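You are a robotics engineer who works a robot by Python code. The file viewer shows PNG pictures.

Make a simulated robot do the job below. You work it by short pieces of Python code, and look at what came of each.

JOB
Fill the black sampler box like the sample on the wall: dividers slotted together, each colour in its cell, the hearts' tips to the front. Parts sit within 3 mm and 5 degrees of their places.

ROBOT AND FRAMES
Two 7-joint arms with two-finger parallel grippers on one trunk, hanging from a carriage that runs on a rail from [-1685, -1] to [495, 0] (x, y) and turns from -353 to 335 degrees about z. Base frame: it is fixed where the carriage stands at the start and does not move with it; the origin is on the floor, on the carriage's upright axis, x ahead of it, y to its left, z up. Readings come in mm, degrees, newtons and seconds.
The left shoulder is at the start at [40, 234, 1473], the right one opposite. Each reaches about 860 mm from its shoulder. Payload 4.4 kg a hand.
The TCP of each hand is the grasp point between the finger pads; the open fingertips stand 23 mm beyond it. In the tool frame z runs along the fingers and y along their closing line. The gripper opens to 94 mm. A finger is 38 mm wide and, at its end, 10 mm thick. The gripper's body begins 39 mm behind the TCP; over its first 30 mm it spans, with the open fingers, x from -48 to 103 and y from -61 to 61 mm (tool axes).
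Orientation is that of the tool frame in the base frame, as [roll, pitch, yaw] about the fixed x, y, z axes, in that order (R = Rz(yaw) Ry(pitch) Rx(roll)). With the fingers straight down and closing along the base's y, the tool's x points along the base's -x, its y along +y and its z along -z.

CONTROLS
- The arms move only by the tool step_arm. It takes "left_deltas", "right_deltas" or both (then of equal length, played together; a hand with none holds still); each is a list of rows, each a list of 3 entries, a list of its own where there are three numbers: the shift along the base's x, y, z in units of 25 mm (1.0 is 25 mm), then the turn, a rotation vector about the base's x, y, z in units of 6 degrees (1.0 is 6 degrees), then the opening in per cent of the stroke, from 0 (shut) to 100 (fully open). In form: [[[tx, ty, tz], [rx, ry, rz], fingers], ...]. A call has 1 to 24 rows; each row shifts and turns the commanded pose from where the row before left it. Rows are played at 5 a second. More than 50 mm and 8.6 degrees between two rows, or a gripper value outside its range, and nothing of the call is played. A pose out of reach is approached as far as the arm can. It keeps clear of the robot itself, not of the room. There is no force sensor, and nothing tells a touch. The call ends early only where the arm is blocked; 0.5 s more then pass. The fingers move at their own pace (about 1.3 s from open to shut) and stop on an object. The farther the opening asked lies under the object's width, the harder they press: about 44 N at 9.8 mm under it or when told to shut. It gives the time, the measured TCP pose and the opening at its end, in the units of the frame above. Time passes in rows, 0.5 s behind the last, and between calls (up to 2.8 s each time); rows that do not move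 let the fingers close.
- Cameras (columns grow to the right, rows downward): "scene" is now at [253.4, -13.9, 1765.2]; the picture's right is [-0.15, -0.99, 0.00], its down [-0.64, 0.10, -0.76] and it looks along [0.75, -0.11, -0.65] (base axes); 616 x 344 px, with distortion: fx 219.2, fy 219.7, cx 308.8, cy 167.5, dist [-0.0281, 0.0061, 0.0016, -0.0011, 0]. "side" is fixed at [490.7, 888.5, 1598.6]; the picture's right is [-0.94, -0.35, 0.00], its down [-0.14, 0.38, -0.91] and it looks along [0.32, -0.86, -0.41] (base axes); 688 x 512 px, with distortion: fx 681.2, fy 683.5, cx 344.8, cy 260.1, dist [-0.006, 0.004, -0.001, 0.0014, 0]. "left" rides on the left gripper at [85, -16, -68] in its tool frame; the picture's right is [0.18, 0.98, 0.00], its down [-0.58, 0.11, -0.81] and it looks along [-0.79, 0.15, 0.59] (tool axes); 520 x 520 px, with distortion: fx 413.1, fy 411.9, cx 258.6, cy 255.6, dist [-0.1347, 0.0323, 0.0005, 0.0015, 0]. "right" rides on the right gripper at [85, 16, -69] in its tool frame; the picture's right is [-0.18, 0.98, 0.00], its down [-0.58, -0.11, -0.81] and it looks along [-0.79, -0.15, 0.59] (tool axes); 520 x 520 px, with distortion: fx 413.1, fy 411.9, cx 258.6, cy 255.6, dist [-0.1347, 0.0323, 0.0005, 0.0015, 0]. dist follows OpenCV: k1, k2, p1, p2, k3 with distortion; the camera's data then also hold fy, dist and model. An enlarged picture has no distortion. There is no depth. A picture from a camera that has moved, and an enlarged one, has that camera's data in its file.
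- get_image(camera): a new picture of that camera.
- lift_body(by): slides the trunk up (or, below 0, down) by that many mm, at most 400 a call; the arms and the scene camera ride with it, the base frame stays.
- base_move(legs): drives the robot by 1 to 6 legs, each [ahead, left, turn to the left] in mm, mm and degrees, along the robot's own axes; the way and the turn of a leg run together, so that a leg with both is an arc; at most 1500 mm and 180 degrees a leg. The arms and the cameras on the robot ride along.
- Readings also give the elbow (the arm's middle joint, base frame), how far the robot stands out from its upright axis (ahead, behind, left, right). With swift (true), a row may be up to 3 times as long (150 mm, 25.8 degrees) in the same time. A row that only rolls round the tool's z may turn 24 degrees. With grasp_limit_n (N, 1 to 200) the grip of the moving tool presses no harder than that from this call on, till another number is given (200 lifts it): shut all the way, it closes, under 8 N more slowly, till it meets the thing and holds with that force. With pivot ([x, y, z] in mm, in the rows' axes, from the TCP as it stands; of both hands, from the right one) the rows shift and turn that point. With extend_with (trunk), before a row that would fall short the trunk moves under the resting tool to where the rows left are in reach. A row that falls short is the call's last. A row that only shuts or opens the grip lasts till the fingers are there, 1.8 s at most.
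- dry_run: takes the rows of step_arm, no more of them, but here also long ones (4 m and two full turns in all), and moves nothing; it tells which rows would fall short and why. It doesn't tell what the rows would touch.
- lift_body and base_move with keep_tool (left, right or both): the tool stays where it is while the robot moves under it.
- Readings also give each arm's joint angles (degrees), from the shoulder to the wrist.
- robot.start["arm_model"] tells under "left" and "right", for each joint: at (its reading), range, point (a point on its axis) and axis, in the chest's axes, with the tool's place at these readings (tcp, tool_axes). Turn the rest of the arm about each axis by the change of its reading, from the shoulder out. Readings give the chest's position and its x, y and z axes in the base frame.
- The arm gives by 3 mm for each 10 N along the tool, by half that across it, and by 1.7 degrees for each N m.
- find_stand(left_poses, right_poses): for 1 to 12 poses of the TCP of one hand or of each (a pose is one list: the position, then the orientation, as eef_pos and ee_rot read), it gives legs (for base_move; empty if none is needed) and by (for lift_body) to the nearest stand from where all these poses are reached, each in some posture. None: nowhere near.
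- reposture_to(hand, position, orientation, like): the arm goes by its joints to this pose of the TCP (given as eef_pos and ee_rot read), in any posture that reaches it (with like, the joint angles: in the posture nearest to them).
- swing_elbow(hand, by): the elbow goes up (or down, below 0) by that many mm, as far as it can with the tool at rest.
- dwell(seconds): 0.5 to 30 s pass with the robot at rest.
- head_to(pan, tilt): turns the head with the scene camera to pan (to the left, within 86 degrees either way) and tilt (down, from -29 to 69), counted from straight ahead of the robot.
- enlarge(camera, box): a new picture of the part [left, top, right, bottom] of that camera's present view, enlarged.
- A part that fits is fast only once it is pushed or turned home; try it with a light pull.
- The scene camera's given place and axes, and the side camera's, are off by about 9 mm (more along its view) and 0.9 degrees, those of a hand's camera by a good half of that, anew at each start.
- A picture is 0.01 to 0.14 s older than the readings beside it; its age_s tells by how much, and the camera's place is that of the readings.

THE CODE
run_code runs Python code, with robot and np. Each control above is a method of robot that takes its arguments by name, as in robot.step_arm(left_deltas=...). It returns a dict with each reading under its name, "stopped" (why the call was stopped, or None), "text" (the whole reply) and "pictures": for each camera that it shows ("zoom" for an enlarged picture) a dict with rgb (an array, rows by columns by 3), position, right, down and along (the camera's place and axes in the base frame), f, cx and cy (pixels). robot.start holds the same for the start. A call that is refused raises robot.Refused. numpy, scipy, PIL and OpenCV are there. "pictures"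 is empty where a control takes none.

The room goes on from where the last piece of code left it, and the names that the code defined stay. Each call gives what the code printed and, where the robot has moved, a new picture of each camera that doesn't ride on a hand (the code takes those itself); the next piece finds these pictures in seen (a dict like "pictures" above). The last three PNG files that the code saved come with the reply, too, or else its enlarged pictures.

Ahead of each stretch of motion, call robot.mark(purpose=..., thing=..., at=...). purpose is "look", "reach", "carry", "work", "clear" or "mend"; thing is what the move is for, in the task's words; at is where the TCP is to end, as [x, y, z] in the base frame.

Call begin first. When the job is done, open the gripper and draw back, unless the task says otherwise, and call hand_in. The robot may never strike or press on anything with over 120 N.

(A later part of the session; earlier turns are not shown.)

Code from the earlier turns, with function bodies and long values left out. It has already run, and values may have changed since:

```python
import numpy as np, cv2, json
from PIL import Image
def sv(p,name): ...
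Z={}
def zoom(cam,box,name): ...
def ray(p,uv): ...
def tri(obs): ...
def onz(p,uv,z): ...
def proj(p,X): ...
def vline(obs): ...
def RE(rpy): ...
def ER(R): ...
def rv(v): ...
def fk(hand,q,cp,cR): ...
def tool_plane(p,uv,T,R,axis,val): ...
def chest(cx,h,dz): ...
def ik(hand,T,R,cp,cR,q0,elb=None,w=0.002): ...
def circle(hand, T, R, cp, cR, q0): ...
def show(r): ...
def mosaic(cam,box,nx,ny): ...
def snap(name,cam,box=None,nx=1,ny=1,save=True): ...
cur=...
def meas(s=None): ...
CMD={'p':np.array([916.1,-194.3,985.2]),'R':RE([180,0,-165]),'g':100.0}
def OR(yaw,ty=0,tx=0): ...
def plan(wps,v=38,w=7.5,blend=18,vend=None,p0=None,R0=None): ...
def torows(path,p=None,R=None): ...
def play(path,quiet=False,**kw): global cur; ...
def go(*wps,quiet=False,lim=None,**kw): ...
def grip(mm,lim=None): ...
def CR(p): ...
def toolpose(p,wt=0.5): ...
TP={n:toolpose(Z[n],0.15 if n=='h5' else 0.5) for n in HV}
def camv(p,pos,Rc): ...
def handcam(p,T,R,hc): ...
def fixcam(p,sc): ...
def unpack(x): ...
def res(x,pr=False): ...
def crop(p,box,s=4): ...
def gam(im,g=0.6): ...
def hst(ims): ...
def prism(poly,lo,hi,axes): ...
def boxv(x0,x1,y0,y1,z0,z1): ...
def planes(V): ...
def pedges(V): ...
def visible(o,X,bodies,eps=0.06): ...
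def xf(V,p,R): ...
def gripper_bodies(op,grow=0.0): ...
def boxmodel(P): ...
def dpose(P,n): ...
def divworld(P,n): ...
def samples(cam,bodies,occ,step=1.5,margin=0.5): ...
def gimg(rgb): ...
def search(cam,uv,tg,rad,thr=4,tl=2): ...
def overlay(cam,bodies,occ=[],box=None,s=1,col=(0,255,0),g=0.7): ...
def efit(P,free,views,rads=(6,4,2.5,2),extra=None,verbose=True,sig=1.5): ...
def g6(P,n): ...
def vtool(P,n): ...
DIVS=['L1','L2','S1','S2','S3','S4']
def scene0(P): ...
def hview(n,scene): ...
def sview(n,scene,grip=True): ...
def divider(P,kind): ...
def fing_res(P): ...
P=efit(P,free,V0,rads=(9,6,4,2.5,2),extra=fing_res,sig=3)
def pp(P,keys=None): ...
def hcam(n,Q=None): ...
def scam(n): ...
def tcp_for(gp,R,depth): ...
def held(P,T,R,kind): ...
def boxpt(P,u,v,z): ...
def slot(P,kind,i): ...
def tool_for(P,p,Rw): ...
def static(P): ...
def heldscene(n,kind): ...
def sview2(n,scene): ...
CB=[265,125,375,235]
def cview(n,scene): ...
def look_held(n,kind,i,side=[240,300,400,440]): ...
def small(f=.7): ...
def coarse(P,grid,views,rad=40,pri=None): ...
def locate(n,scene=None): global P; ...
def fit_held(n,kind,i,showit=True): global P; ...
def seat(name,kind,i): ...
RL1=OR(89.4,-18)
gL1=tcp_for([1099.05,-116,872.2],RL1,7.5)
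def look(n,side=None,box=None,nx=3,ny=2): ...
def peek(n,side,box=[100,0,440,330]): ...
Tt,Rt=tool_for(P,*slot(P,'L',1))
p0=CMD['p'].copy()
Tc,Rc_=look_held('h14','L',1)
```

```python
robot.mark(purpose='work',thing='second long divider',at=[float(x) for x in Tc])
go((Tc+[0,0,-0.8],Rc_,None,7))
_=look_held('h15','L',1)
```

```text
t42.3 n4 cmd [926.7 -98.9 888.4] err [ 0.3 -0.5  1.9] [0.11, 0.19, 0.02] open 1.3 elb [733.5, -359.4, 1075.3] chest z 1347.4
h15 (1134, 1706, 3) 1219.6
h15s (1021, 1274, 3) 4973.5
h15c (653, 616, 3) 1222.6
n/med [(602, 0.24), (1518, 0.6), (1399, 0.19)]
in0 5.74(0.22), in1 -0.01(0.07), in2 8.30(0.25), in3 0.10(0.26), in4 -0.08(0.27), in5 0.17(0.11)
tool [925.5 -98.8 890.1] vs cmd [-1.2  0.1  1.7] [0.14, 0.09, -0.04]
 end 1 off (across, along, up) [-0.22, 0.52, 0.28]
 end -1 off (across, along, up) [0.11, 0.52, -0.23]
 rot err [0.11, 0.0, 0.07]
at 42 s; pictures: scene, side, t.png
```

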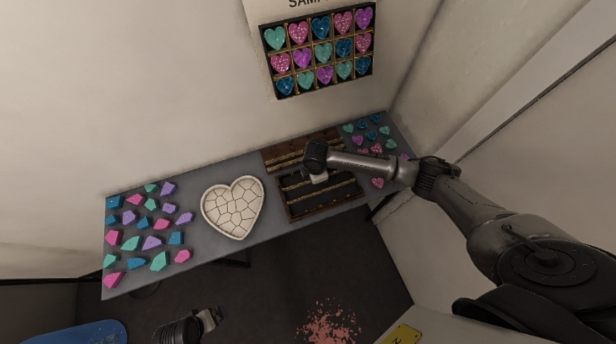

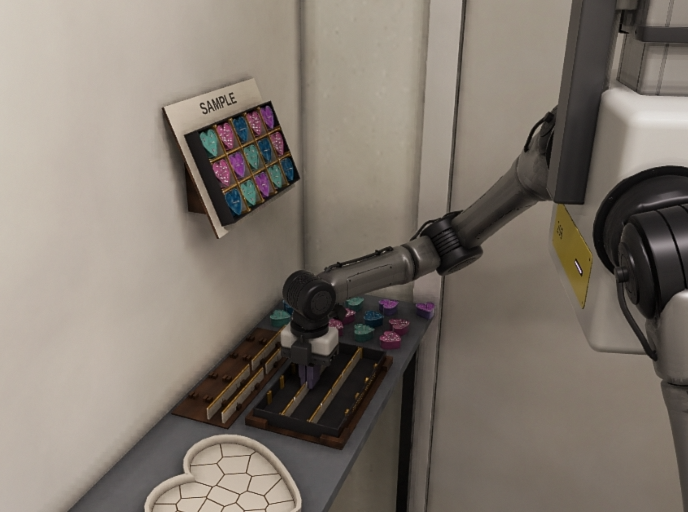

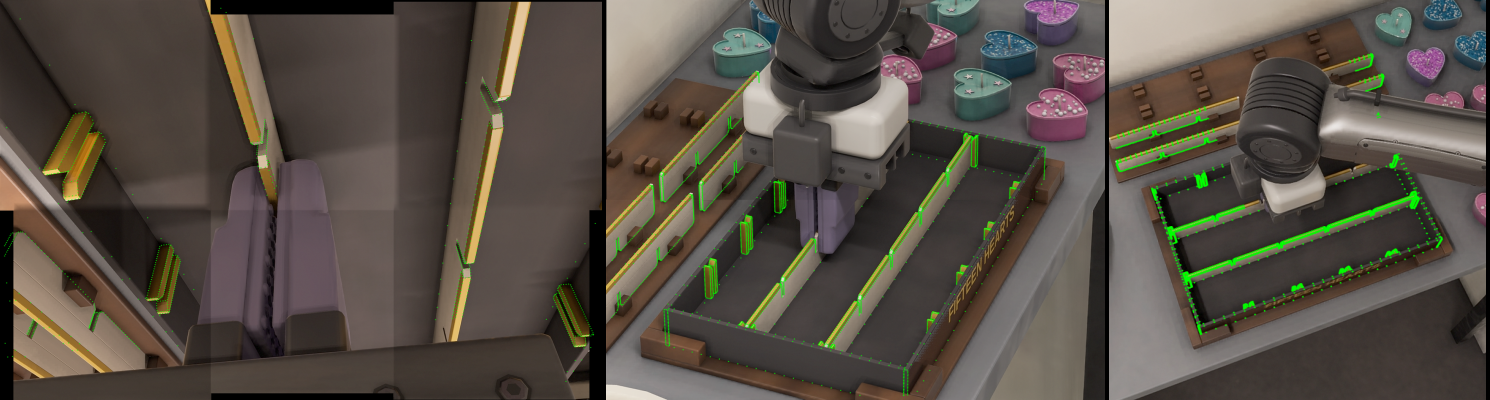

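```python
seat('L1','L',1)
def reach_S(name,prev='divider'):
    p,Rw=dpose(P,name);R=rv([0,0,P[name+'a']])@OR(90);g=p+[0,0,8.3]
    robot.mark(purpose='clear',thing=prev,at=[float(x) for x in CMD['p']+[0,0,35]])
    grip(12)
    robot.mark(purpose='reach',thing='short divider',at=[float(x) for x in g])
    p0=CMD['p'].copy();R0_=CMD['R'];d=(g-p0)*[1,1,0];d/=np.linalg.norm(d)
    go((p0+[0,0,22],R0_,None,22),(p0+[0,0,36]+d*10,R0_),(g+[0,0,38]-d*10,R),(g+[0,0,25],R,None,18),(g,R,None,13))
    grip(0,lim=25)
def refit_box(n):
    global P
    snap(n+'s','side',[170,300,400,450],2,2,save=False);snap(n+'c','scene',CB,1,2,save=False);snap(n,'right',[100,0,440,330],2,2,save=False);TP[n]=toolpose(Z[n])
    old=dict(P);fr={'bx':1,'by':1,'byaw':.3};fr.update({'cc%d'%j_:2 if j_<3 else .2 for j_ in range(6)})
    for d in DIVS:
        if P[d+'x']<990: fr.update({d+'x':.7,d+'y':.7,d+'z':1,d+'a':.3})
    P=efit(P,fr,[sview2(n,static),cview(n,static)],rads=(5,3,2),sig=3)
    print({k_:round(float(P[k_]-old[k_]),2) for k_ in fr if k_[:2]!='cc'})
    sv(hst([cv2.resize(x,None,fx=450/x.shape[0],fy=450/x.shape[0],interpolation=cv2.INTER_AREA) for x in (gam(Z[n]['rgb'],.7),Z[n+'s']['rgb'],Z[n+'c']['rgb'])]),'t.png')
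reach_S('S2','second long divider');DIVS.remove('S2')
refit_box('h16')
```

```text
t43.0 n1 cmd [926.7 -98.9 888.4] err [-0.5 -0.2  1.4] [0.01, -0.31, 0.22] open 12.1 elb [733.5, -359.4, 1075.3] chest z 1347.3
t45.2 n9 cmd [1025.   -22.3  887.1] err [0.5 0.8 1.3] [-0.1, 0.0, -0.18] open 12.1 elb [794.1, -248.8, 1094.3] chest z 1347.3
t46.0 n1 cmd [1025.   -22.3  887.1] err [0.6 0.7 1.1] [-0.1, 0.0, -0.18] open 1.3 elb [794.1, -248.8, 1094.3] chest z 1347.3
h16s (959, 1378, 3) 4074.1
h16c (653, 616, 3) 1222.6
h16 (1061, 1098, 3) 1229.2
n/med [(1813, 0.18), (1874, 0.2)]
{'bx': 0.11, 'by': -0.09, 'byaw': 0.0, 'L2x': 0.28, 'L2y': -0.15, 'L2z': 0.21, 'L2a': -0.04, 'L1x': 0.38, 'L1y': 0.43, 'L1z': -0.09, 'L1a': 0.09}
at 46 s; pictures: scene, side, t.png
```

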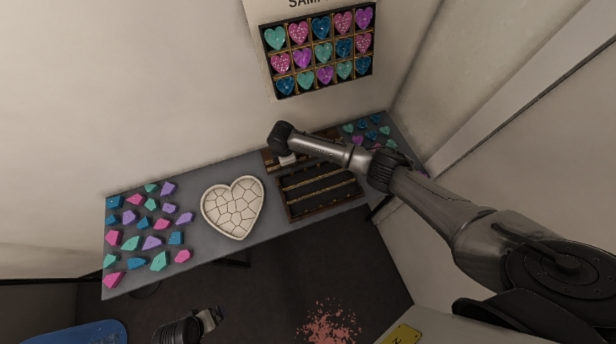

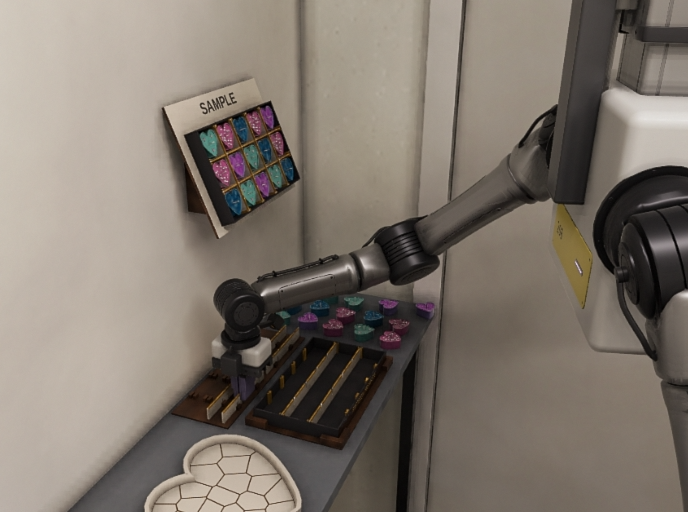

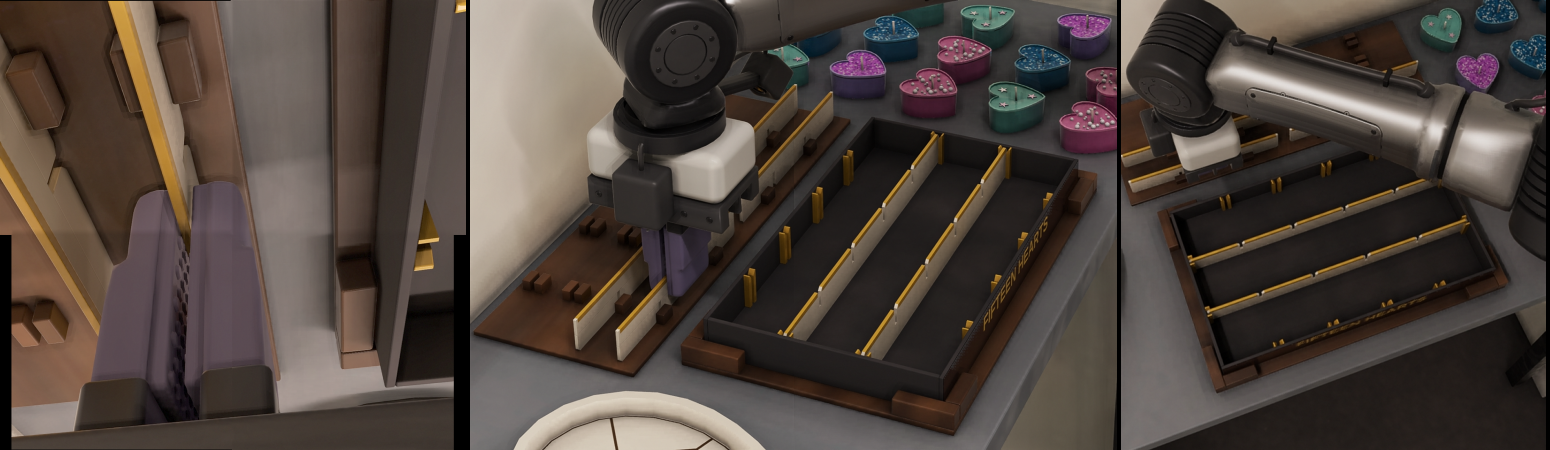

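```python
def carry_S(n,i):
    P.update(in0=0.4,in1=-0.05,in2=9.0,in3=0.,in4=0.,in5=0.2)
    Tt,Rt=tool_for(P,*slot(P,'S',i))
    robot.mark(purpose='carry',thing='short divider',at=[float(x) for x in Tt])
    p0=CMD['p'].copy();R0_=CMD['R']
    go((p0+[0,0,14],R0_,None,14),(p0+[-3,0,40],R0_,None,25),(Tt+[4,0,40],Rt),(Tt+[0.8,0,28],Rt,None,13),w=8.2)
    Tc,Rc_=look_held(n,'S',i);print(Tc,ER(Rc_),'nominal',tool_for(P,*slot(P,'S',i))[0]);return Tc,Rc_
Tc,Rc_=carry_S('h17',0)
```

```text
t49.6 n16 cmd [901.1 -26.9 918.7] err [ 1.4 -0.2  1.4] [0.1, 0.0, 0.2] open 1.1 elb [686.7, -264.7, 1018.6] chest z 1348.9
h17 (1134, 1706, 3) 1219.6
h17s (1021, 1274, 3) 4973.5
h17c (653, 616, 3) 1222.6
n/med [(855, 0.28), (1001, 0.32), (1049, 0.16)]
in0 -1.28(0.14), in1 -0.02(0.12), in2 9.47(0.17), in3 0.07(0.20), in4 -0.06(0.16), in5 0.25(0.14)
tool [902.2 -28.  918.1] vs cmd [ 1.2 -1.1 -0.6] [0.01, -0.01, 0.03]
 end 1 off (across, along, up) [1.07, 3.69, 27.05]
 end -1 off (across, along, up) [1.01, 3.69, 26.84]
 rot err [0.08, -0.06, -0.02]
[897.4 -25.9 891.8] [ 179.9   -0.1 -180. ] nominal [898.6 -26.9 891.2]
at 50 s; pictures: scene, side, t.png
```

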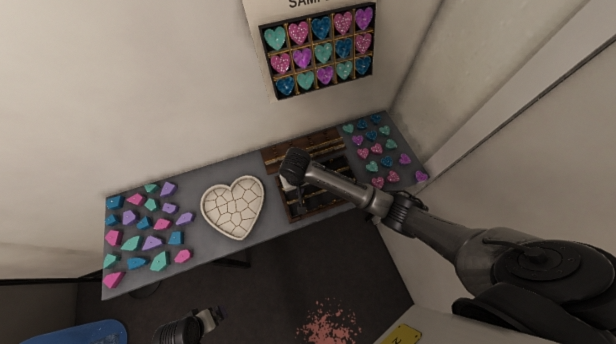

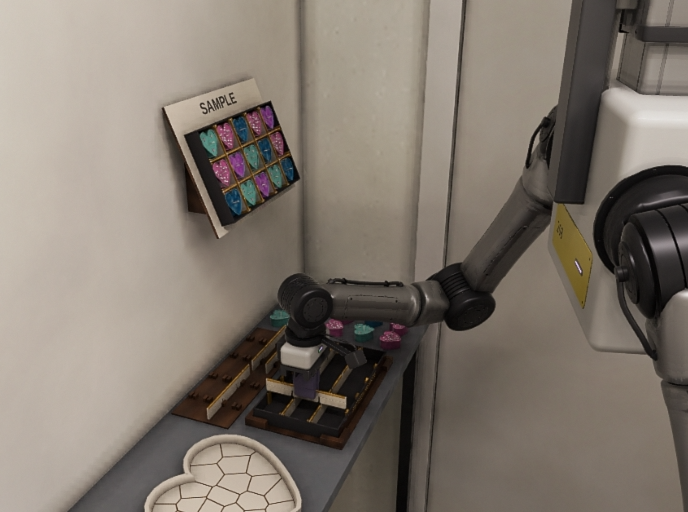

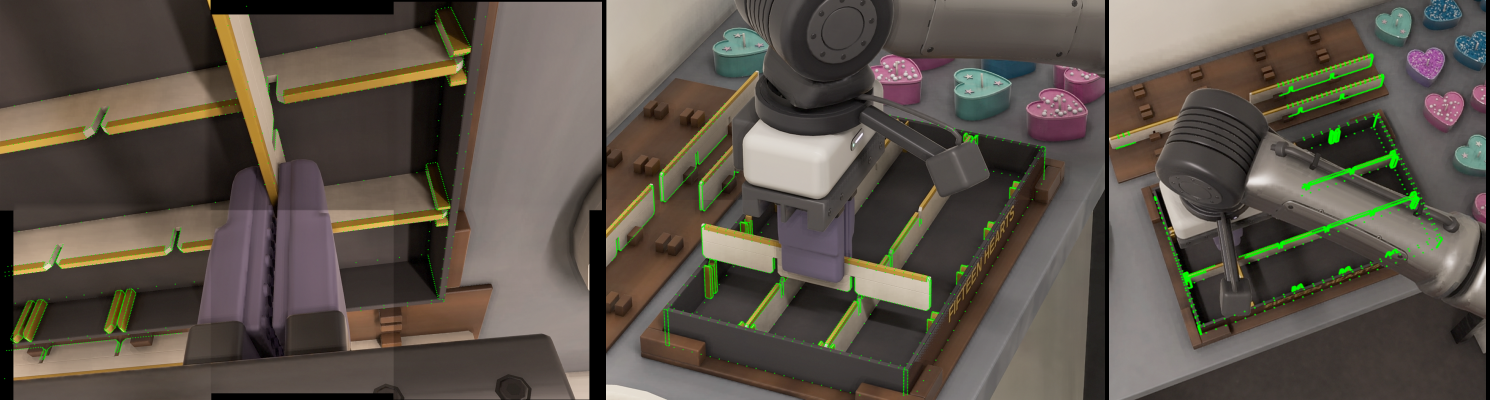

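```python
sc_=heldscene('h17','S')
sv(hst([overlay(*sview2('h17',sc_)(P),box=(200,540,900,900),s=1.5),overlay(*hview('h17',sc_)(P),box=(640,160,940,520),s=1.5)]),'t.png')
```

```text
at 50 s; pictures: t.png
```

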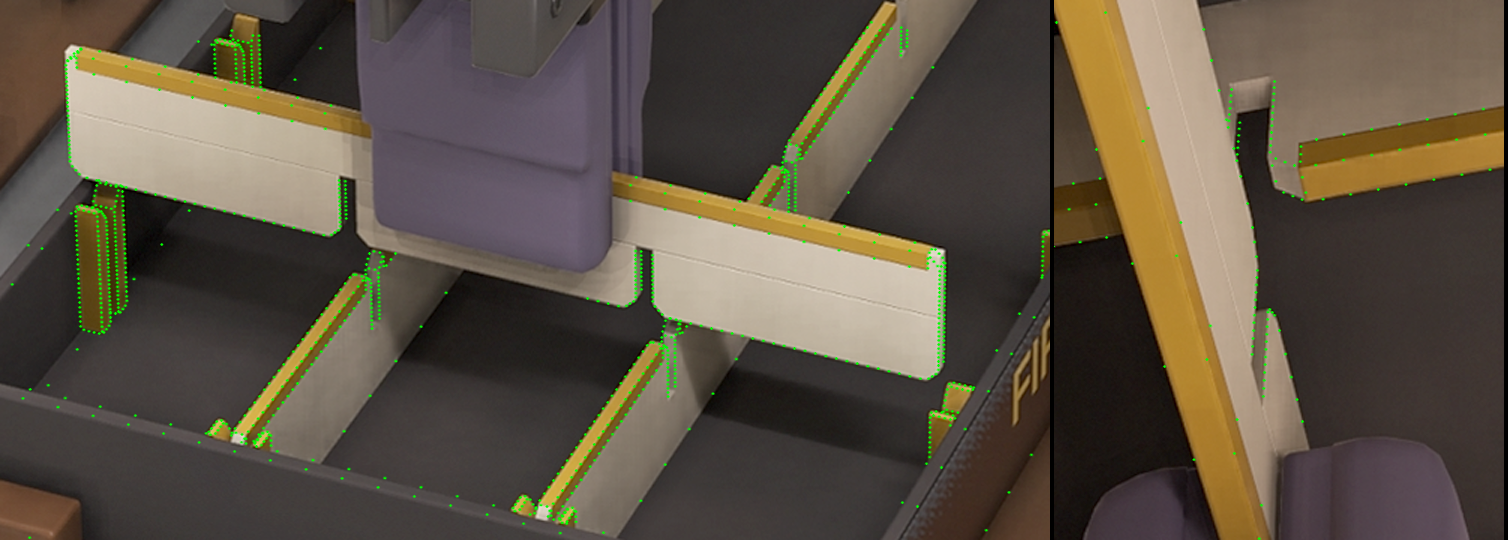

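```python
def start_in(n,i,Tc,Rc_,k=0.6):
    Tn,Rn=tool_for(P,*slot(P,'S',i));Tt=Tn+k*(Tc-Tn)
    go((Tt+[0,0,26.5],Rc_,None,4),(Tt+[0,0,17],Rc_,None,5))
    Tc,Rc_=look_held(n,'S',i);print(Tc,ER(Rc_));return Tc,Rc_
Tc,Rc_=start_in('h18',0,Tc,Rc_)
```

```text
t50.7 n4 cmd [897.9 -26.3 908.6] err [ 1.5 -1.3  0.5] [-0.06, 0.02, 0.18] open 1.1 elb [681.8, -264.0, 1015.3] chest z 1348.9
h18 (1134, 1706, 3) 1219.6
h18s (1021, 1274, 3) 4973.5
h18c (653, 616, 3) 1222.6
n/med [(757, 0.2), (1087, 0.39), (1120, 0.2)]
in0 -1.05(0.15), in1 0.06(0.12), in2 8.92(0.17), in3 0.12(0.20), in4 -0.11(0.17), in5 0.30(0.14)
tool [898.9 -27.4 909. ] vs cmd [ 1.  -1.1  0.4] [-0.03, 0.07, -0.01]
 end 1 off (across, along, up) [0.5, 0.04, 18.25]
 end -1 off (across, along, up) [0.28, 0.04, 18.34]
 rot err [-0.03, -0.09, -0.08]
[897.8 -26.  890.3] [ 179.8   -0.  -179.9]
at 51 s; pictures: scene, side, t.png
```

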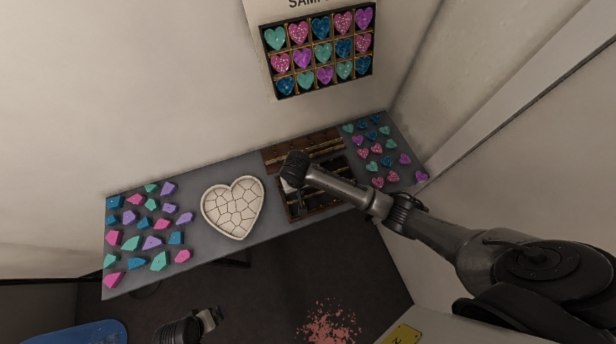

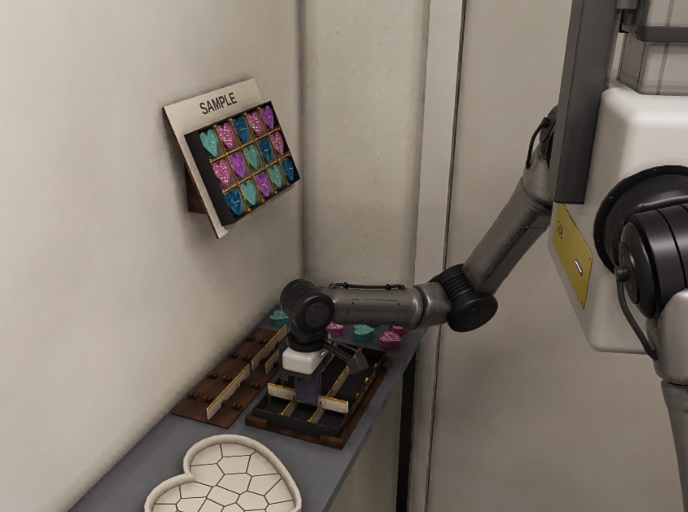

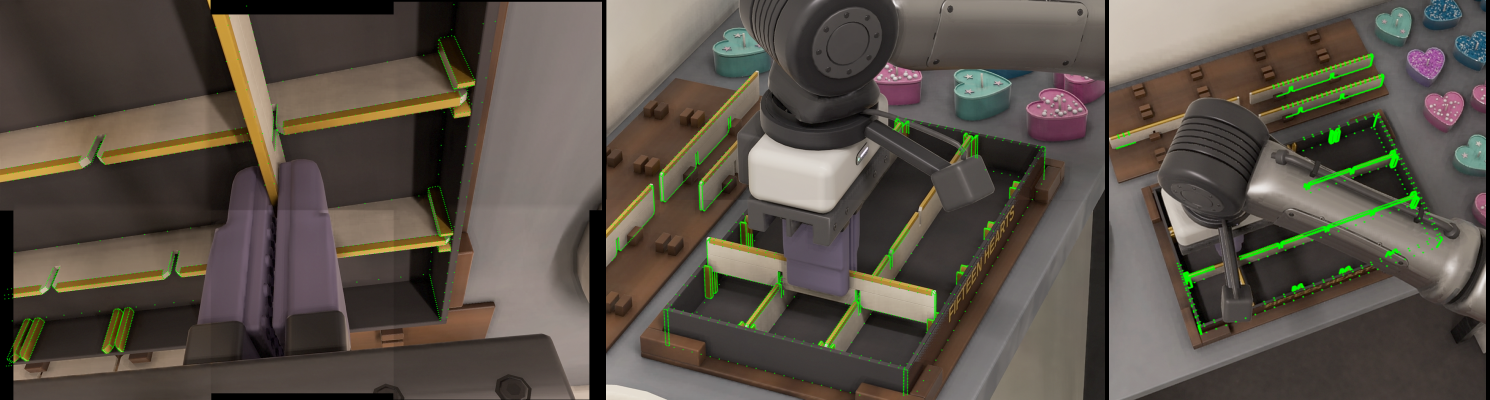

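```python
def home_S(n,i,Tc,Rc_):
    robot.mark(purpose='work',thing='short divider',at=[float(x) for x in Tc])
    go((Tc+[0,0,-1.2],Rc_,None,6))
    look_held(n,'S',i)
home_S('h19',0,Tc,Rc_)
```

```text
t51.9 n5 cmd [897.8 -26.  889.1] err [0.6 0.5 2.3] [-0.15, 0.06, 0.2] open 1.1 elb [678.8, -265.2, 1014.3] chest z 1349.0
h19 (1134, 1706, 3) 1219.6
h19s (1021, 1274, 3) 4973.5
h19c (653, 616, 3) 1222.6
n/med [(588, 0.39), (1059, 0.5), (1156, 0.2)]
in0 -0.44(0.31), in1 0.10(0.15), in2 8.73(0.19), in3 0.21(0.21), in4 -0.23(0.20), in5 0.26(0.18)
tool [898.8 -26.6 890.9] vs cmd [ 1.  -0.7  1.9] [-0.1, 0.3, -0.15]
 end 1 off (across, along, up) [-0.19, -0.71, 0.33]
 end -1 off (across, along, up) [-0.49, -0.71, 0.61]
 rot err [-0.1, -0.16, -0.11]
at 52 s; pictures: scene, side, t.png
```

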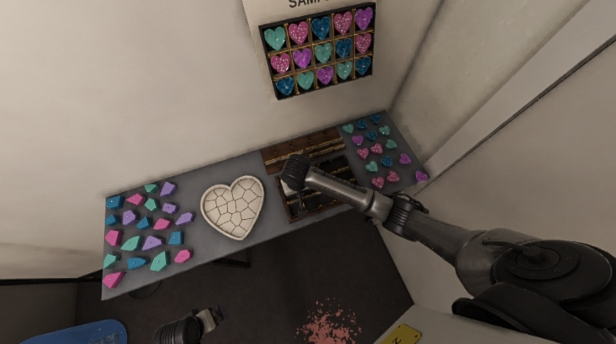

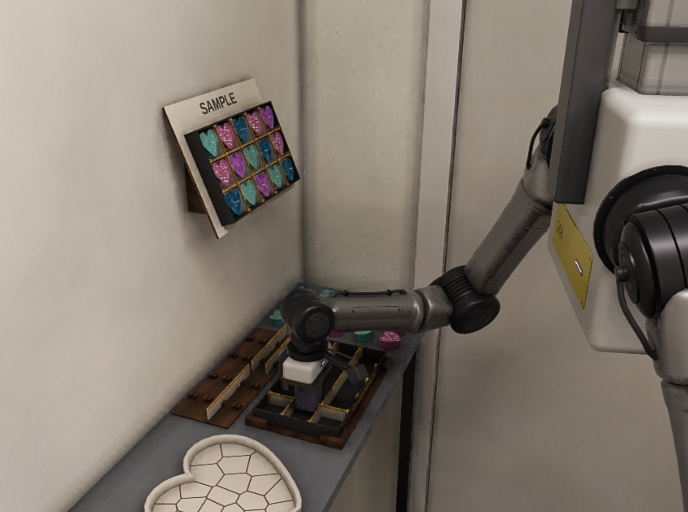

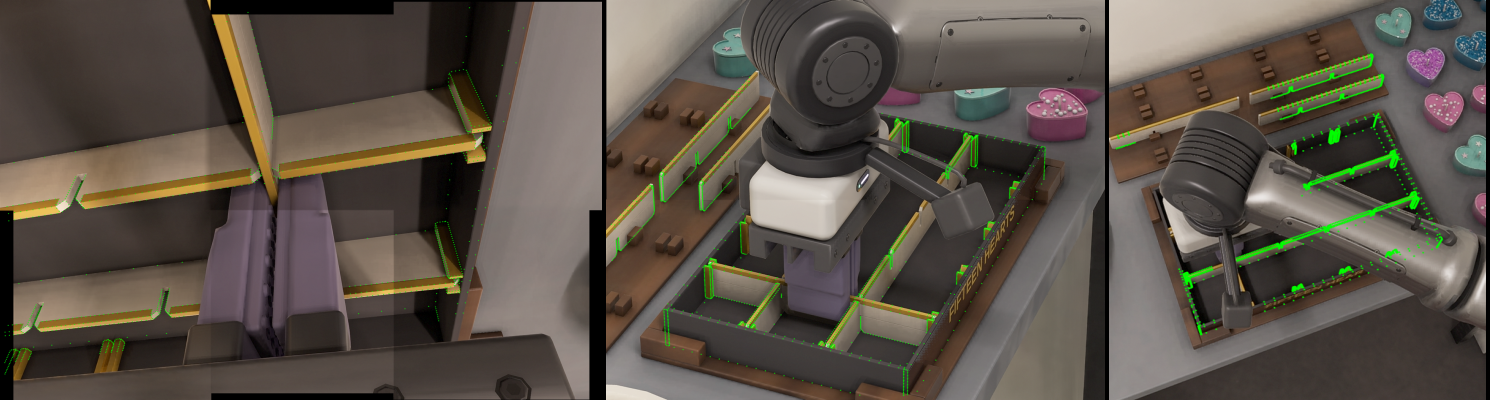

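```python
seat('S2','S',0)
def reach_S(name,prev='short divider'):
    p,Rw=dpose(P,name);R=rv([0,0,P[name+'a']])@OR(90);g=p+[0,0,8.0]
    robot.mark(purpose='clear',thing=prev,at=[float(x) for x in CMD['p']+[0,0,35]])
    grip(12)
    robot.mark(purpose='reach',thing='short divider',at=[float(x) for x in g])
    p0=CMD['p'].copy();R0_=CMD['R'];d=(g-p0)*[1,1,0];d/=np.linalg.norm(d)
    go((p0+[0,0,20],R0_,None,20),(p0+[0,0,34]+d*3,R0_,None,25),(g+[0,0,38]-d*5,R),(g+[0,0,25],R,None,16),(g,R,None,13),w=8.2)
    grip(0,lim=25)
def carry_S(n,i,in0=-0.5):
    P.update(in0=in0,in1=-0.0,in2=8.8,in3=0.,in4=0.,in5=0.25)
    Tt,Rt=tool_for(P,*slot(P,'S',i))
    robot.mark(purpose='carry',thing='short divider',at=[float(x) for x in Tt])
    p0=CMD['p'].copy();R0_=CMD['R']
    go((p0+[0,0,14],R0_,None,14),(p0+[-3,0,40],R0_,None,25),(Tt+[2,0,40],Rt),(Tt+[-0.7,0.6,28.5],Rt,None,13),w=8.2)
    Tc,Rc_=look_held(n,'S',i);print(Tc,ER(Rc_),'nominal',tool_for(P,*slot(P,'S',i))[0]);return Tc,Rc_
reach_S('S1');DIVS.remove('S1')
assert 0.6<cur['right_opening']<3
refit_box('h20');im0=np.array(Image.open('t.png'));sv(im0,'t0.png')
Tc,Rc_=carry_S('h21',1)
```

```text
t52.7 n1 cmd [897.8 -26.  889.1] err [-1.1 -1.4  0.7] [-0.15, 0.06, 0.2] open 12.0 elb [678.8, -265.2, 1014.3] chest z 1348.8
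t56.6 n17 cmd [1054.9  -22.4  886.8] err [ 0.6  0.4 -0. ] [-0.2, 0.0, 0.1] open 12.0 elb [803.9, -222.0, 1108.8] chest z 1348.9
t57.3 n1 cmd [1054.9  -22.4  886.8] err [ 0.5 -1.4  0.6] [-0.2, 0.0, 0.1] open 1.3 elb [807.5, -226.8, 1109.7] chest z 1348.9
h20s (959, 1378, 3) 4074.1
h20c (653, 616, 3) 1222.6
h20 (1061, 1098, 3) 1229.2
n/med [(1957, 0.19), (2006, 0.18)]
{'bx': -0.09, 'by': -0.16, 'byaw': 0.05, 'L2x': -0.27, 'L2y': -0.07, 'L2z': -0.1, 'L2a': 0.16, 'L1x': -0.15, 'L1y': -0.3, 'L1z': 0.01, 'L1a': 0.07, 'S2x': -0.4, 'S2y': 0.0, 'S2z': 0.05, 'S2a': 0.02}
t60.8 n16 cmd [898.4 -78.5 919. ] err [-0.5 -0.4 -0.2] [-0.1, -0.2, 0.2] open 1.2 elb [675.8, -312.1, 1020.0] chest z 1348.6
h21 (1134, 1706, 3) 1219.6
h21s (1021, 1274, 3) 4973.5
h21c (653, 616, 3) 1222.6
n/med [(986, 0.29), (1411, 0.32), (920, 0.18)]
in0 -1.20(0.15), in1 0.09(0.13), in2 7.59(0.17), in3 0.14(0.20), in4 -0.10(0.17), in5 0.31(0.15)
tool [898.  -79.5 919.2] vs cmd [-0.4 -0.9  0.2] [-0.05, -0.19, 0.04]
 end 1 off (across, along, up) [0.35, -0.22, 30.25]
 end -1 off (across, along, up) [0.29, -0.22, 29.48]
 rot err [0.29, -0.19, -0.02]
[898.7 -78.3 889.2] [ 179.8   -0.3 -179.9] nominal [898.4 -79.3 889.3]
at 61 s; pictures: scene, side, t0.png, t.png
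```

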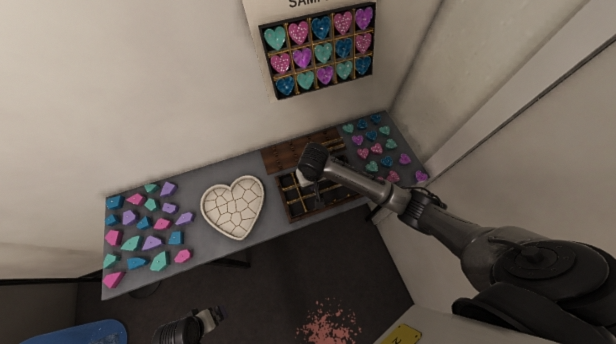

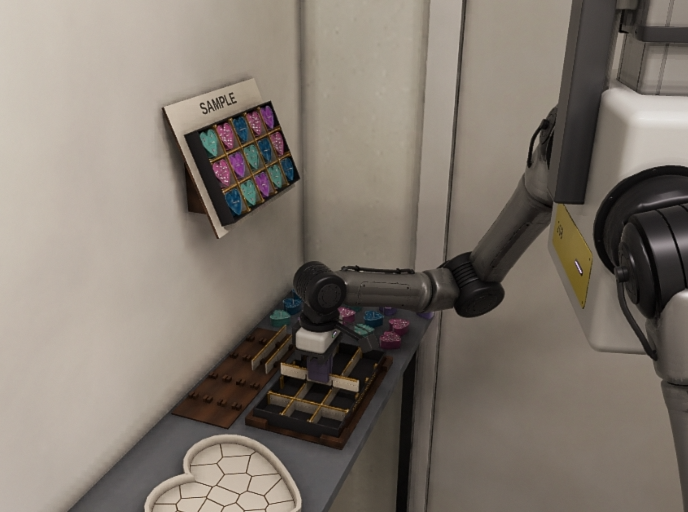

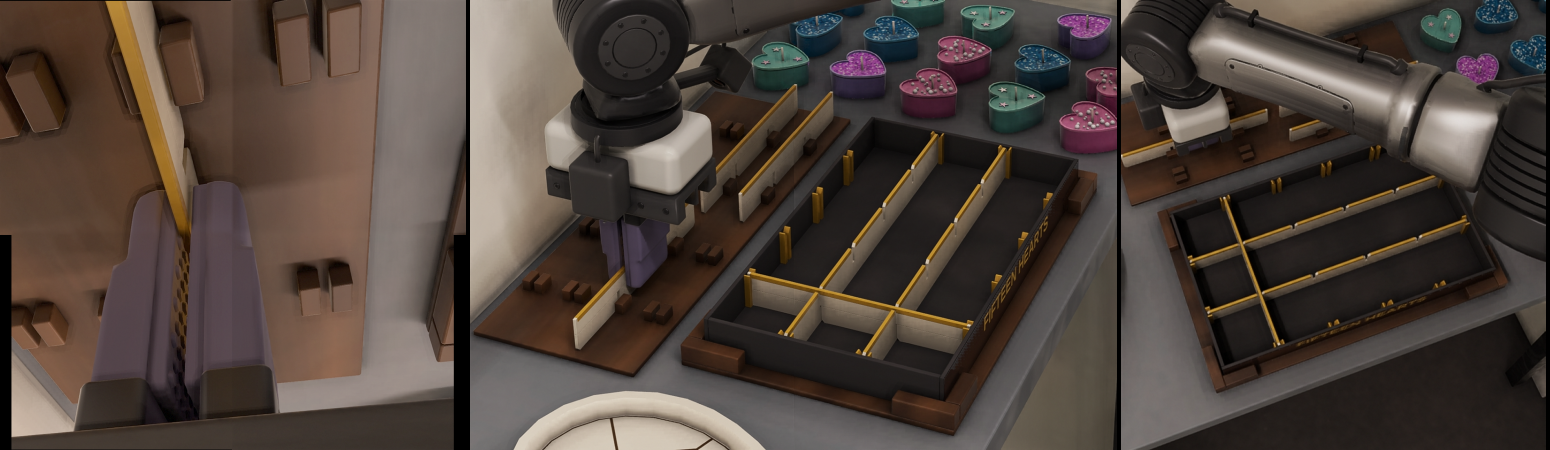

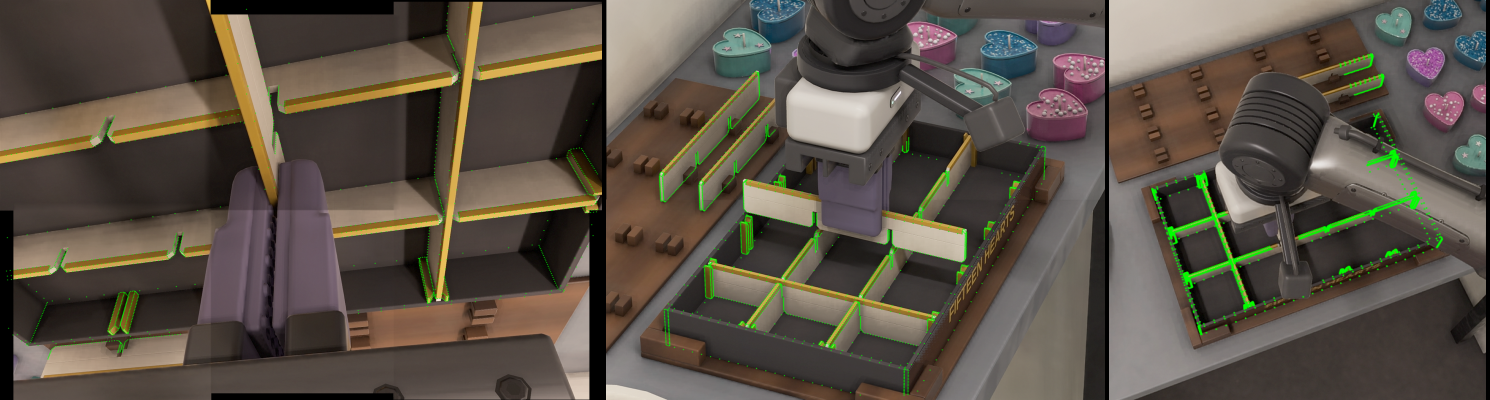

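```python
def insert_S(n,i,Tc,Rc_,k=0.7):
    Tn,Rn=tool_for(P,*slot(P,'S',i));Tt=Tn+k*(Tc-Tn)
    robot.mark(purpose='work',thing='short divider',at=[float(x) for x in Tt])
    go((Tt+[0,0,26.5],Rc_,None,4),(Tt+[0,0,17],Rc_,None,5),(Tt+[0,0,-1.4],Rc_,None,7))
    look_held(n,'S',i)
insert_S('h22',1,Tc,Rc_)
```

```text
t62.5 n7 cmd [898.6 -78.6 887.8] err [0.7 0.2 2.7] [-0.19, -0.09, 0.18] open 1.2 elb [671.2, -309.1, 1016.6] chest z 1348.8
h22 (1134, 1706, 3) 1219.6
h22s (1021, 1274, 3) 4973.5
h22c (653, 616, 3) 1222.6
n/med [(660, 0.35), (979, 0.63), (995, 0.24)]
in0 -1.61(0.32), in1 0.04(0.15), in2 8.04(0.17), in3 0.22(0.20), in4 -0.19(0.19), in5 0.29(0.18)
tool [898.1 -79.1 889.6] vs cmd [-0.5 -0.5  1.8] [-0.09, -0.15, 0.15]
 end 1 off (across, along, up) [-0.19, 0.17, -0.11]
 end -1 off (across, along, up) [0.17, 0.17, -0.22]
 rot err [0.04, -0.12, 0.13]
at 63 s; pictures: scene, side, t.png
```

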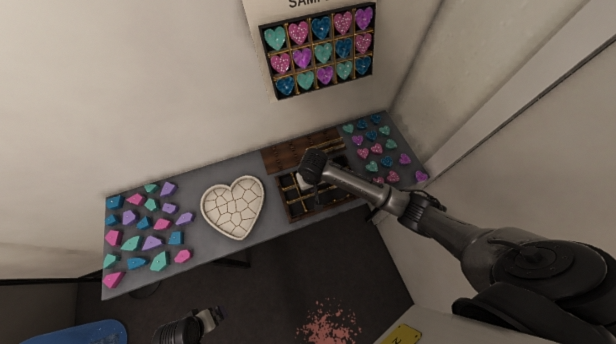

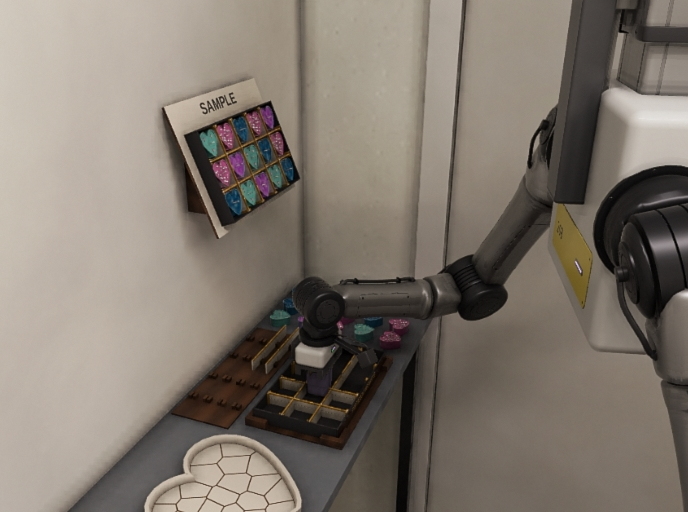

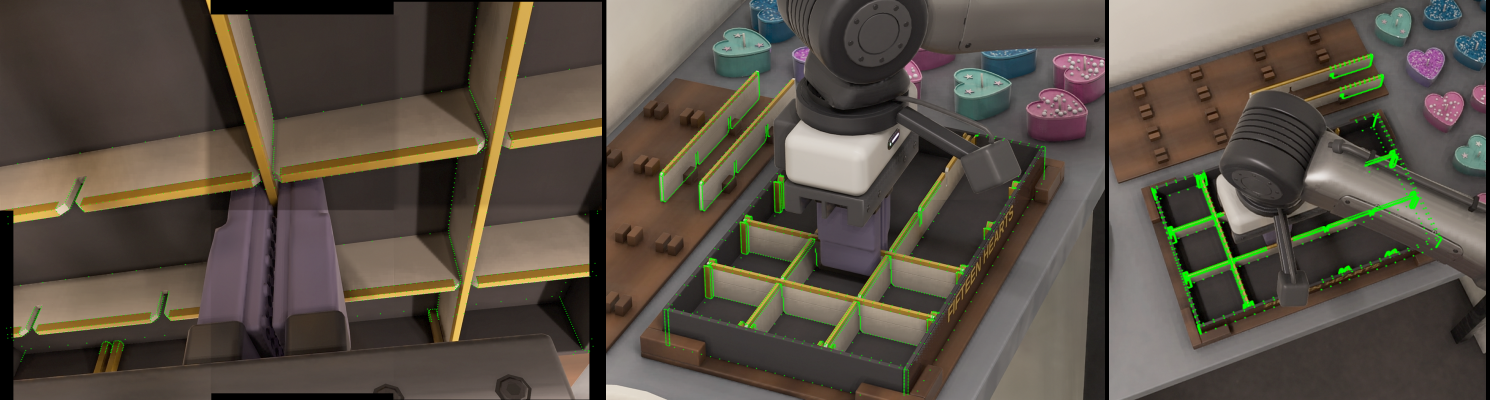

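```python
seat('S1','S',1)
reach_S('S4');DIVS.remove('S4')
assert 0.6<cur['right_opening']<3
print(cur['stands out'])
snap('hs_side','side',[255,270,445,360],2,1,save=False)
Tc,Rc_=carry_S('h23',2,in0=-0.8)
```

```text
t63.5 n1 cmd [898.6 -78.6 887.8] err [0.4 0.7 1.2] [-0.19, -0.09, 0.18] open 12.2 elb [671.2, -309.1, 1016.6] chest z 1348.6
t67.4 n17 cmd [1024.3 -188.4  886.8] err [1.1 0.3 1. ] [0.0, -0.0, -0.07] open 12.2 elb [758.0, -367.4, 1103.3] chest z 1348.6
t68.1 n1 cmd [1024.3 -188.4  886.8] err [1.  0.3 1. ] [0.0, -0.0, -0.07] open 1.4 elb [758.0, -367.4, 1103.3] chest z 1348.6
[592.0, 94.0, 462.0, 528.0]
hs_side (510, 1227, 3) 3868.8
t71.9 n16 cmd [ 897.9 -130.6  919. ] err [-1.   0.1 -0.2] [0.3, 0.0, 0.1] open 1.3 elb [664.5, -359.0, 1031.9] chest z 1348.6
h23 (1134, 1706, 3) 1219.6
h23s (1021, 1274, 3) 4973.5
h23c (653, 616, 3) 1222.6
n/med [(912, 0.33), (1230, 0.73), (1270, 0.21)]
in0 -1.28(0.15), in1 -0.04(0.12), in2 8.12(0.17), in3 0.11(0.19), in4 0.06(0.16), in5 0.23(0.15)
tool [ 896.8 -132.9  919.9] vs cmd [-1.2 -2.4  0.9] [0.26, -0.05, 0.17]
 end 1 off (across, along, up) [1.45, -1.38, 30.06]
 end -1 off (across, along, up) [1.95, -1.38, 30.1]
 rot err [-0.02, 0.16, 0.19]
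[ 899.3 -128.8  888.9] [-179.8    0.   179.9] nominal [ 898.1 -131.2  889.9]
at 72 s; pictures: scene, side, t.png
```

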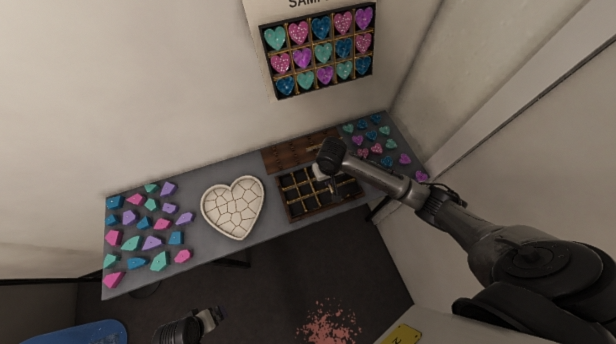

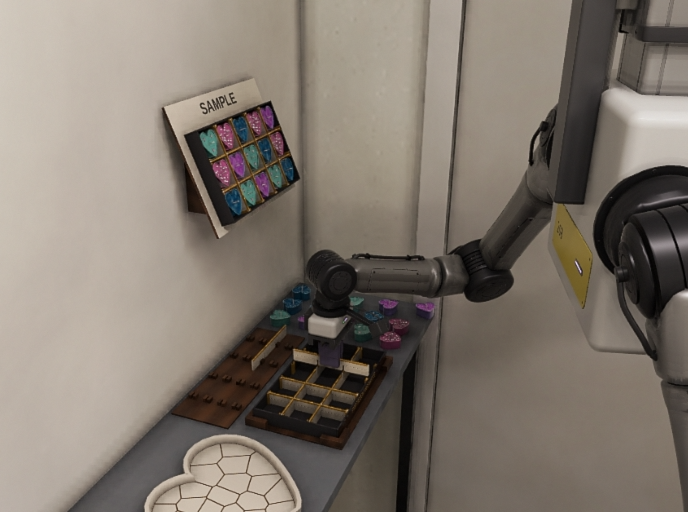

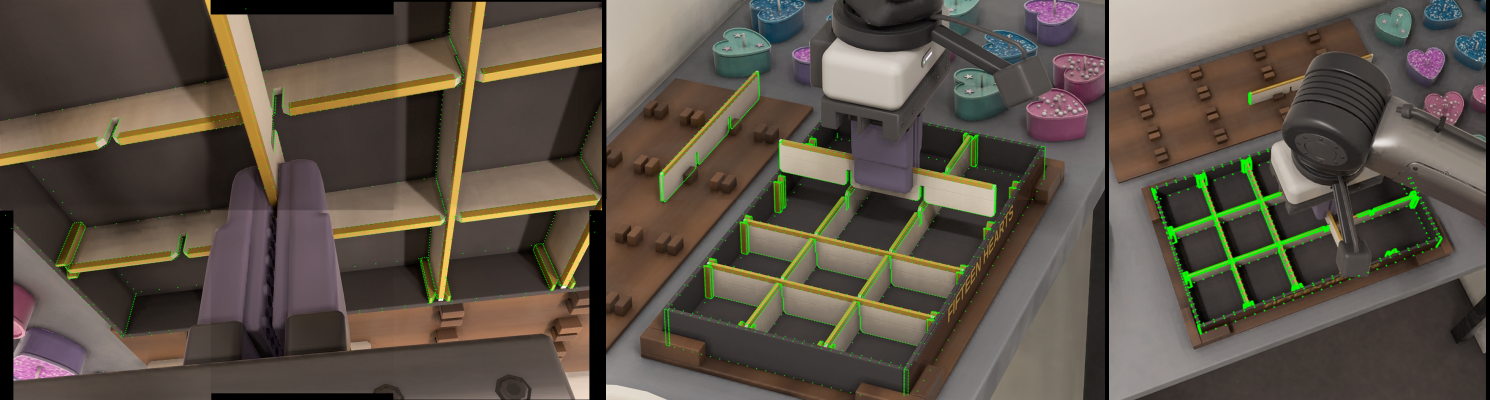

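```python
Tc,Rc_=start_in('h24',2,Tc,Rc_,k=0.7)
```

```text
t73.2 n5 cmd [ 899.  -129.5  906.2] err [-0.8 -1.2  0.3] [-0.14, 0.32, -0.11] open 1.3 elb [665.2, -354.0, 1029.4] chest z 1348.6
h24 (1134, 1706, 3) 1219.6
h24s (1021, 1274, 3) 4973.5
h24c (653, 616, 3) 1222.6
n/med [(839, 0.41), (1656, 0.67), (1232, 0.2)]
in0 -0.62(0.16), in1 -0.06(0.12), in2 8.02(0.17), in3 0.14(0.20), in4 0.12(0.17), in5 0.25(0.15)
tool [ 898.8 -131.1  906.8] vs cmd [-0.2 -1.6  0.5] [-0.1, 0.22, 0.01]
 end 1 off (across, along, up) [0.41, -0.18, 16.57]
 end -1 off (across, along, up) [-0.08, -0.18, 17.44]
 rot err [-0.32, -0.4, -0.18]
[ 899.  -129.6  889.2] [ 179.8    0.3 -179.9]
at 73 s; pictures: scene, side, t.png
```

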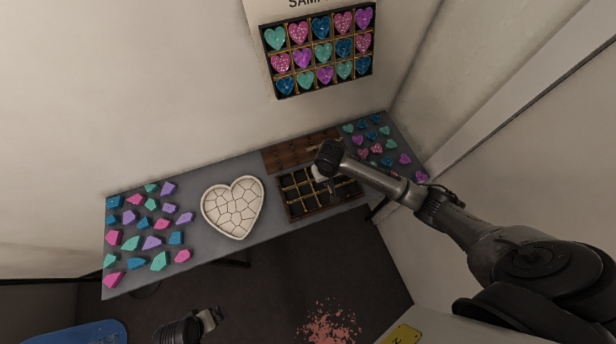

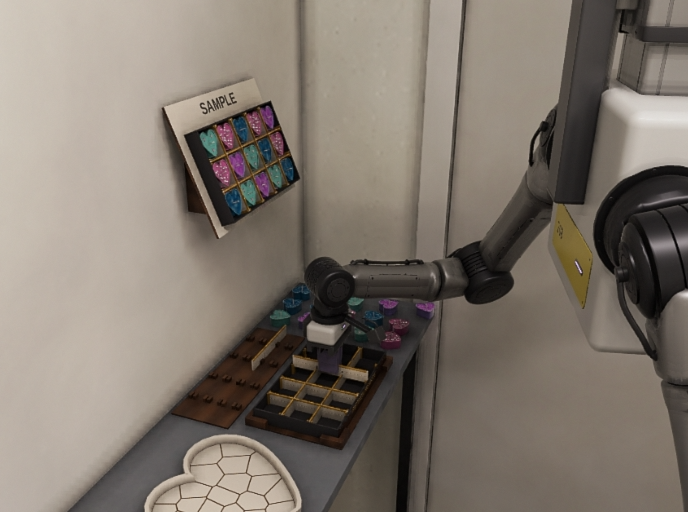

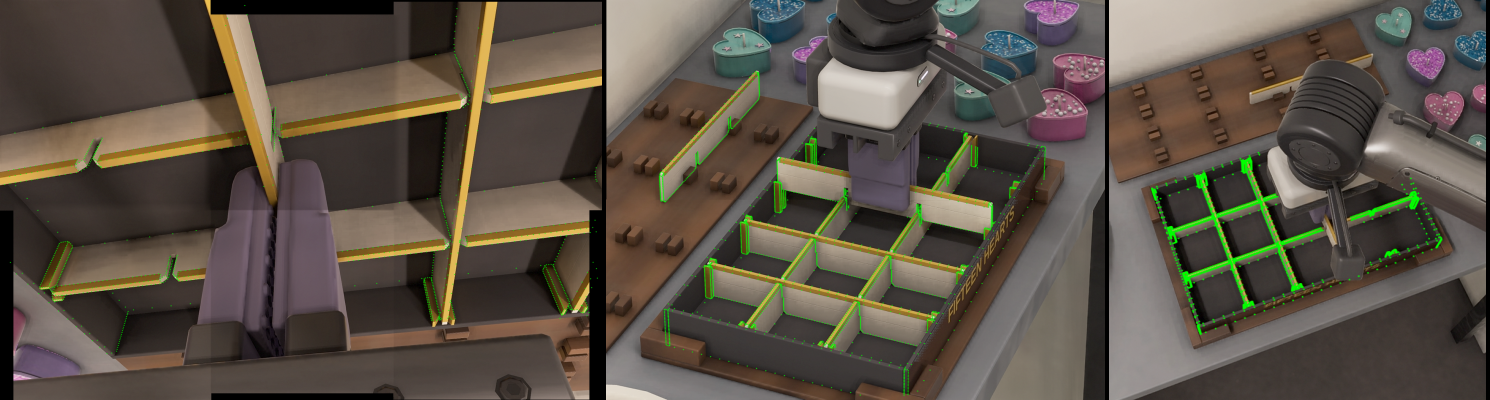

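```python
home_S('h25',2,Tc,Rc_)
p_,Rw=held(P,*vtool(P,'h25'),'S');assert abs(p_[2]-slot(P,'S',2)[0][2])<0.9
seat('S4','S',2)
reach_S('S3');DIVS.remove('S3')
assert 0.6<cur['right_opening']<3
P.update(in0=-1,in1=0,in2=8.2)
Tc,Rc_=carry_S('h26',3,in0=-1.0);print(cur['stands out'])
```

```text
t74.3 n5 cmd [ 899.  -129.6  888. ] err [1.8 0.4 2. ] [-0.05, 0.34, -0.29] open 1.3 elb [659.7, -351.6, 1029.8] chest z 1348.7
h25 (1134, 1706, 3) 1219.6
h25s (1021, 1274, 3) 4973.5
h25c (653, 616, 3) 1222.6
n/med [(690, 0.34), (1552, 0.84), (1172, 0.21)]
in0 -3.99(0.77), in1 -0.03(0.16), in2 7.78(0.18), in3 0.19(0.20), in4 -0.02(0.19), in5 0.26(0.18)
tool [ 899.3 -131.2  889.5] vs cmd [ 0.3 -1.7  1.4] [-0.08, 0.24, -0.1]
 end 1 off (across, along, up) [0.2, 3.92, 0.11]
 end -1 off (across, along, up) [-0.1, 3.92, -0.19]
 rot err [0.11, -0.01, -0.11]
t75.1 n1 cmd [ 899.  -129.6  888. ] err [ 0.7 -0.5  0.7] [-0.05, 0.34, -0.29] open 12.2 elb [657.7, -356.5, 1027.7] chest z 1348.6
t78.9 n17 cmd [1054.3 -188.5  886.8] err [ 0.  -0.5 -0.3] [-0.3, 0.1, 0.14] open 12.2 elb [777.1, -350.1, 1112.2] chest z 1348.7
t80.4 n1 cmd [1054.3 -188.5  886.8] err [ 1.5 -0.7  0.6] [-0.3, 0.1, -0.06] open 1.0 elb [777.1, -350.1, 1112.2] chest z 1348.6
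t84.0 n16 cmd [ 897.6 -182.6  919. ] err [-0.5 -0.7  0.4] [0.4, 0.1, -0.1] open 1.0 elb [654.1, -402.7, 1053.7] chest z 1347.8
h26 (1134, 1706, 3) 1219.6
h26s (1021, 1274, 3) 4973.5
h26c (653, 616, 3) 1222.6
n/med [(737, 0.42), (1459, 1.0), (1541, 0.21)]
in0 -1.13(0.16), in1 -0.04(0.12), in2 8.21(0.15), in3 0.10(0.20), in4 -0.07(0.17), in5 0.25(0.15)
tool [ 897.3 -185.   918.5] vs cmd [-0.3 -2.4 -0.6] [0.25, -0.0, 0.07]
 end 1 off (across, along, up) [1.62, -0.83, 28.64]
 end -1 off (across, along, up) [1.8, -0.83, 28.44]
 rot err [0.07, 0.14, 0.07]
[ 898.5 -180.8  890.5] [-179.9   -0.1 -180. ] nominal [ 898.2 -183.2  889.9]
[469.0, 94.0, 462.0, 536.0]
at 84 s; pictures: scene, side, t.png
```

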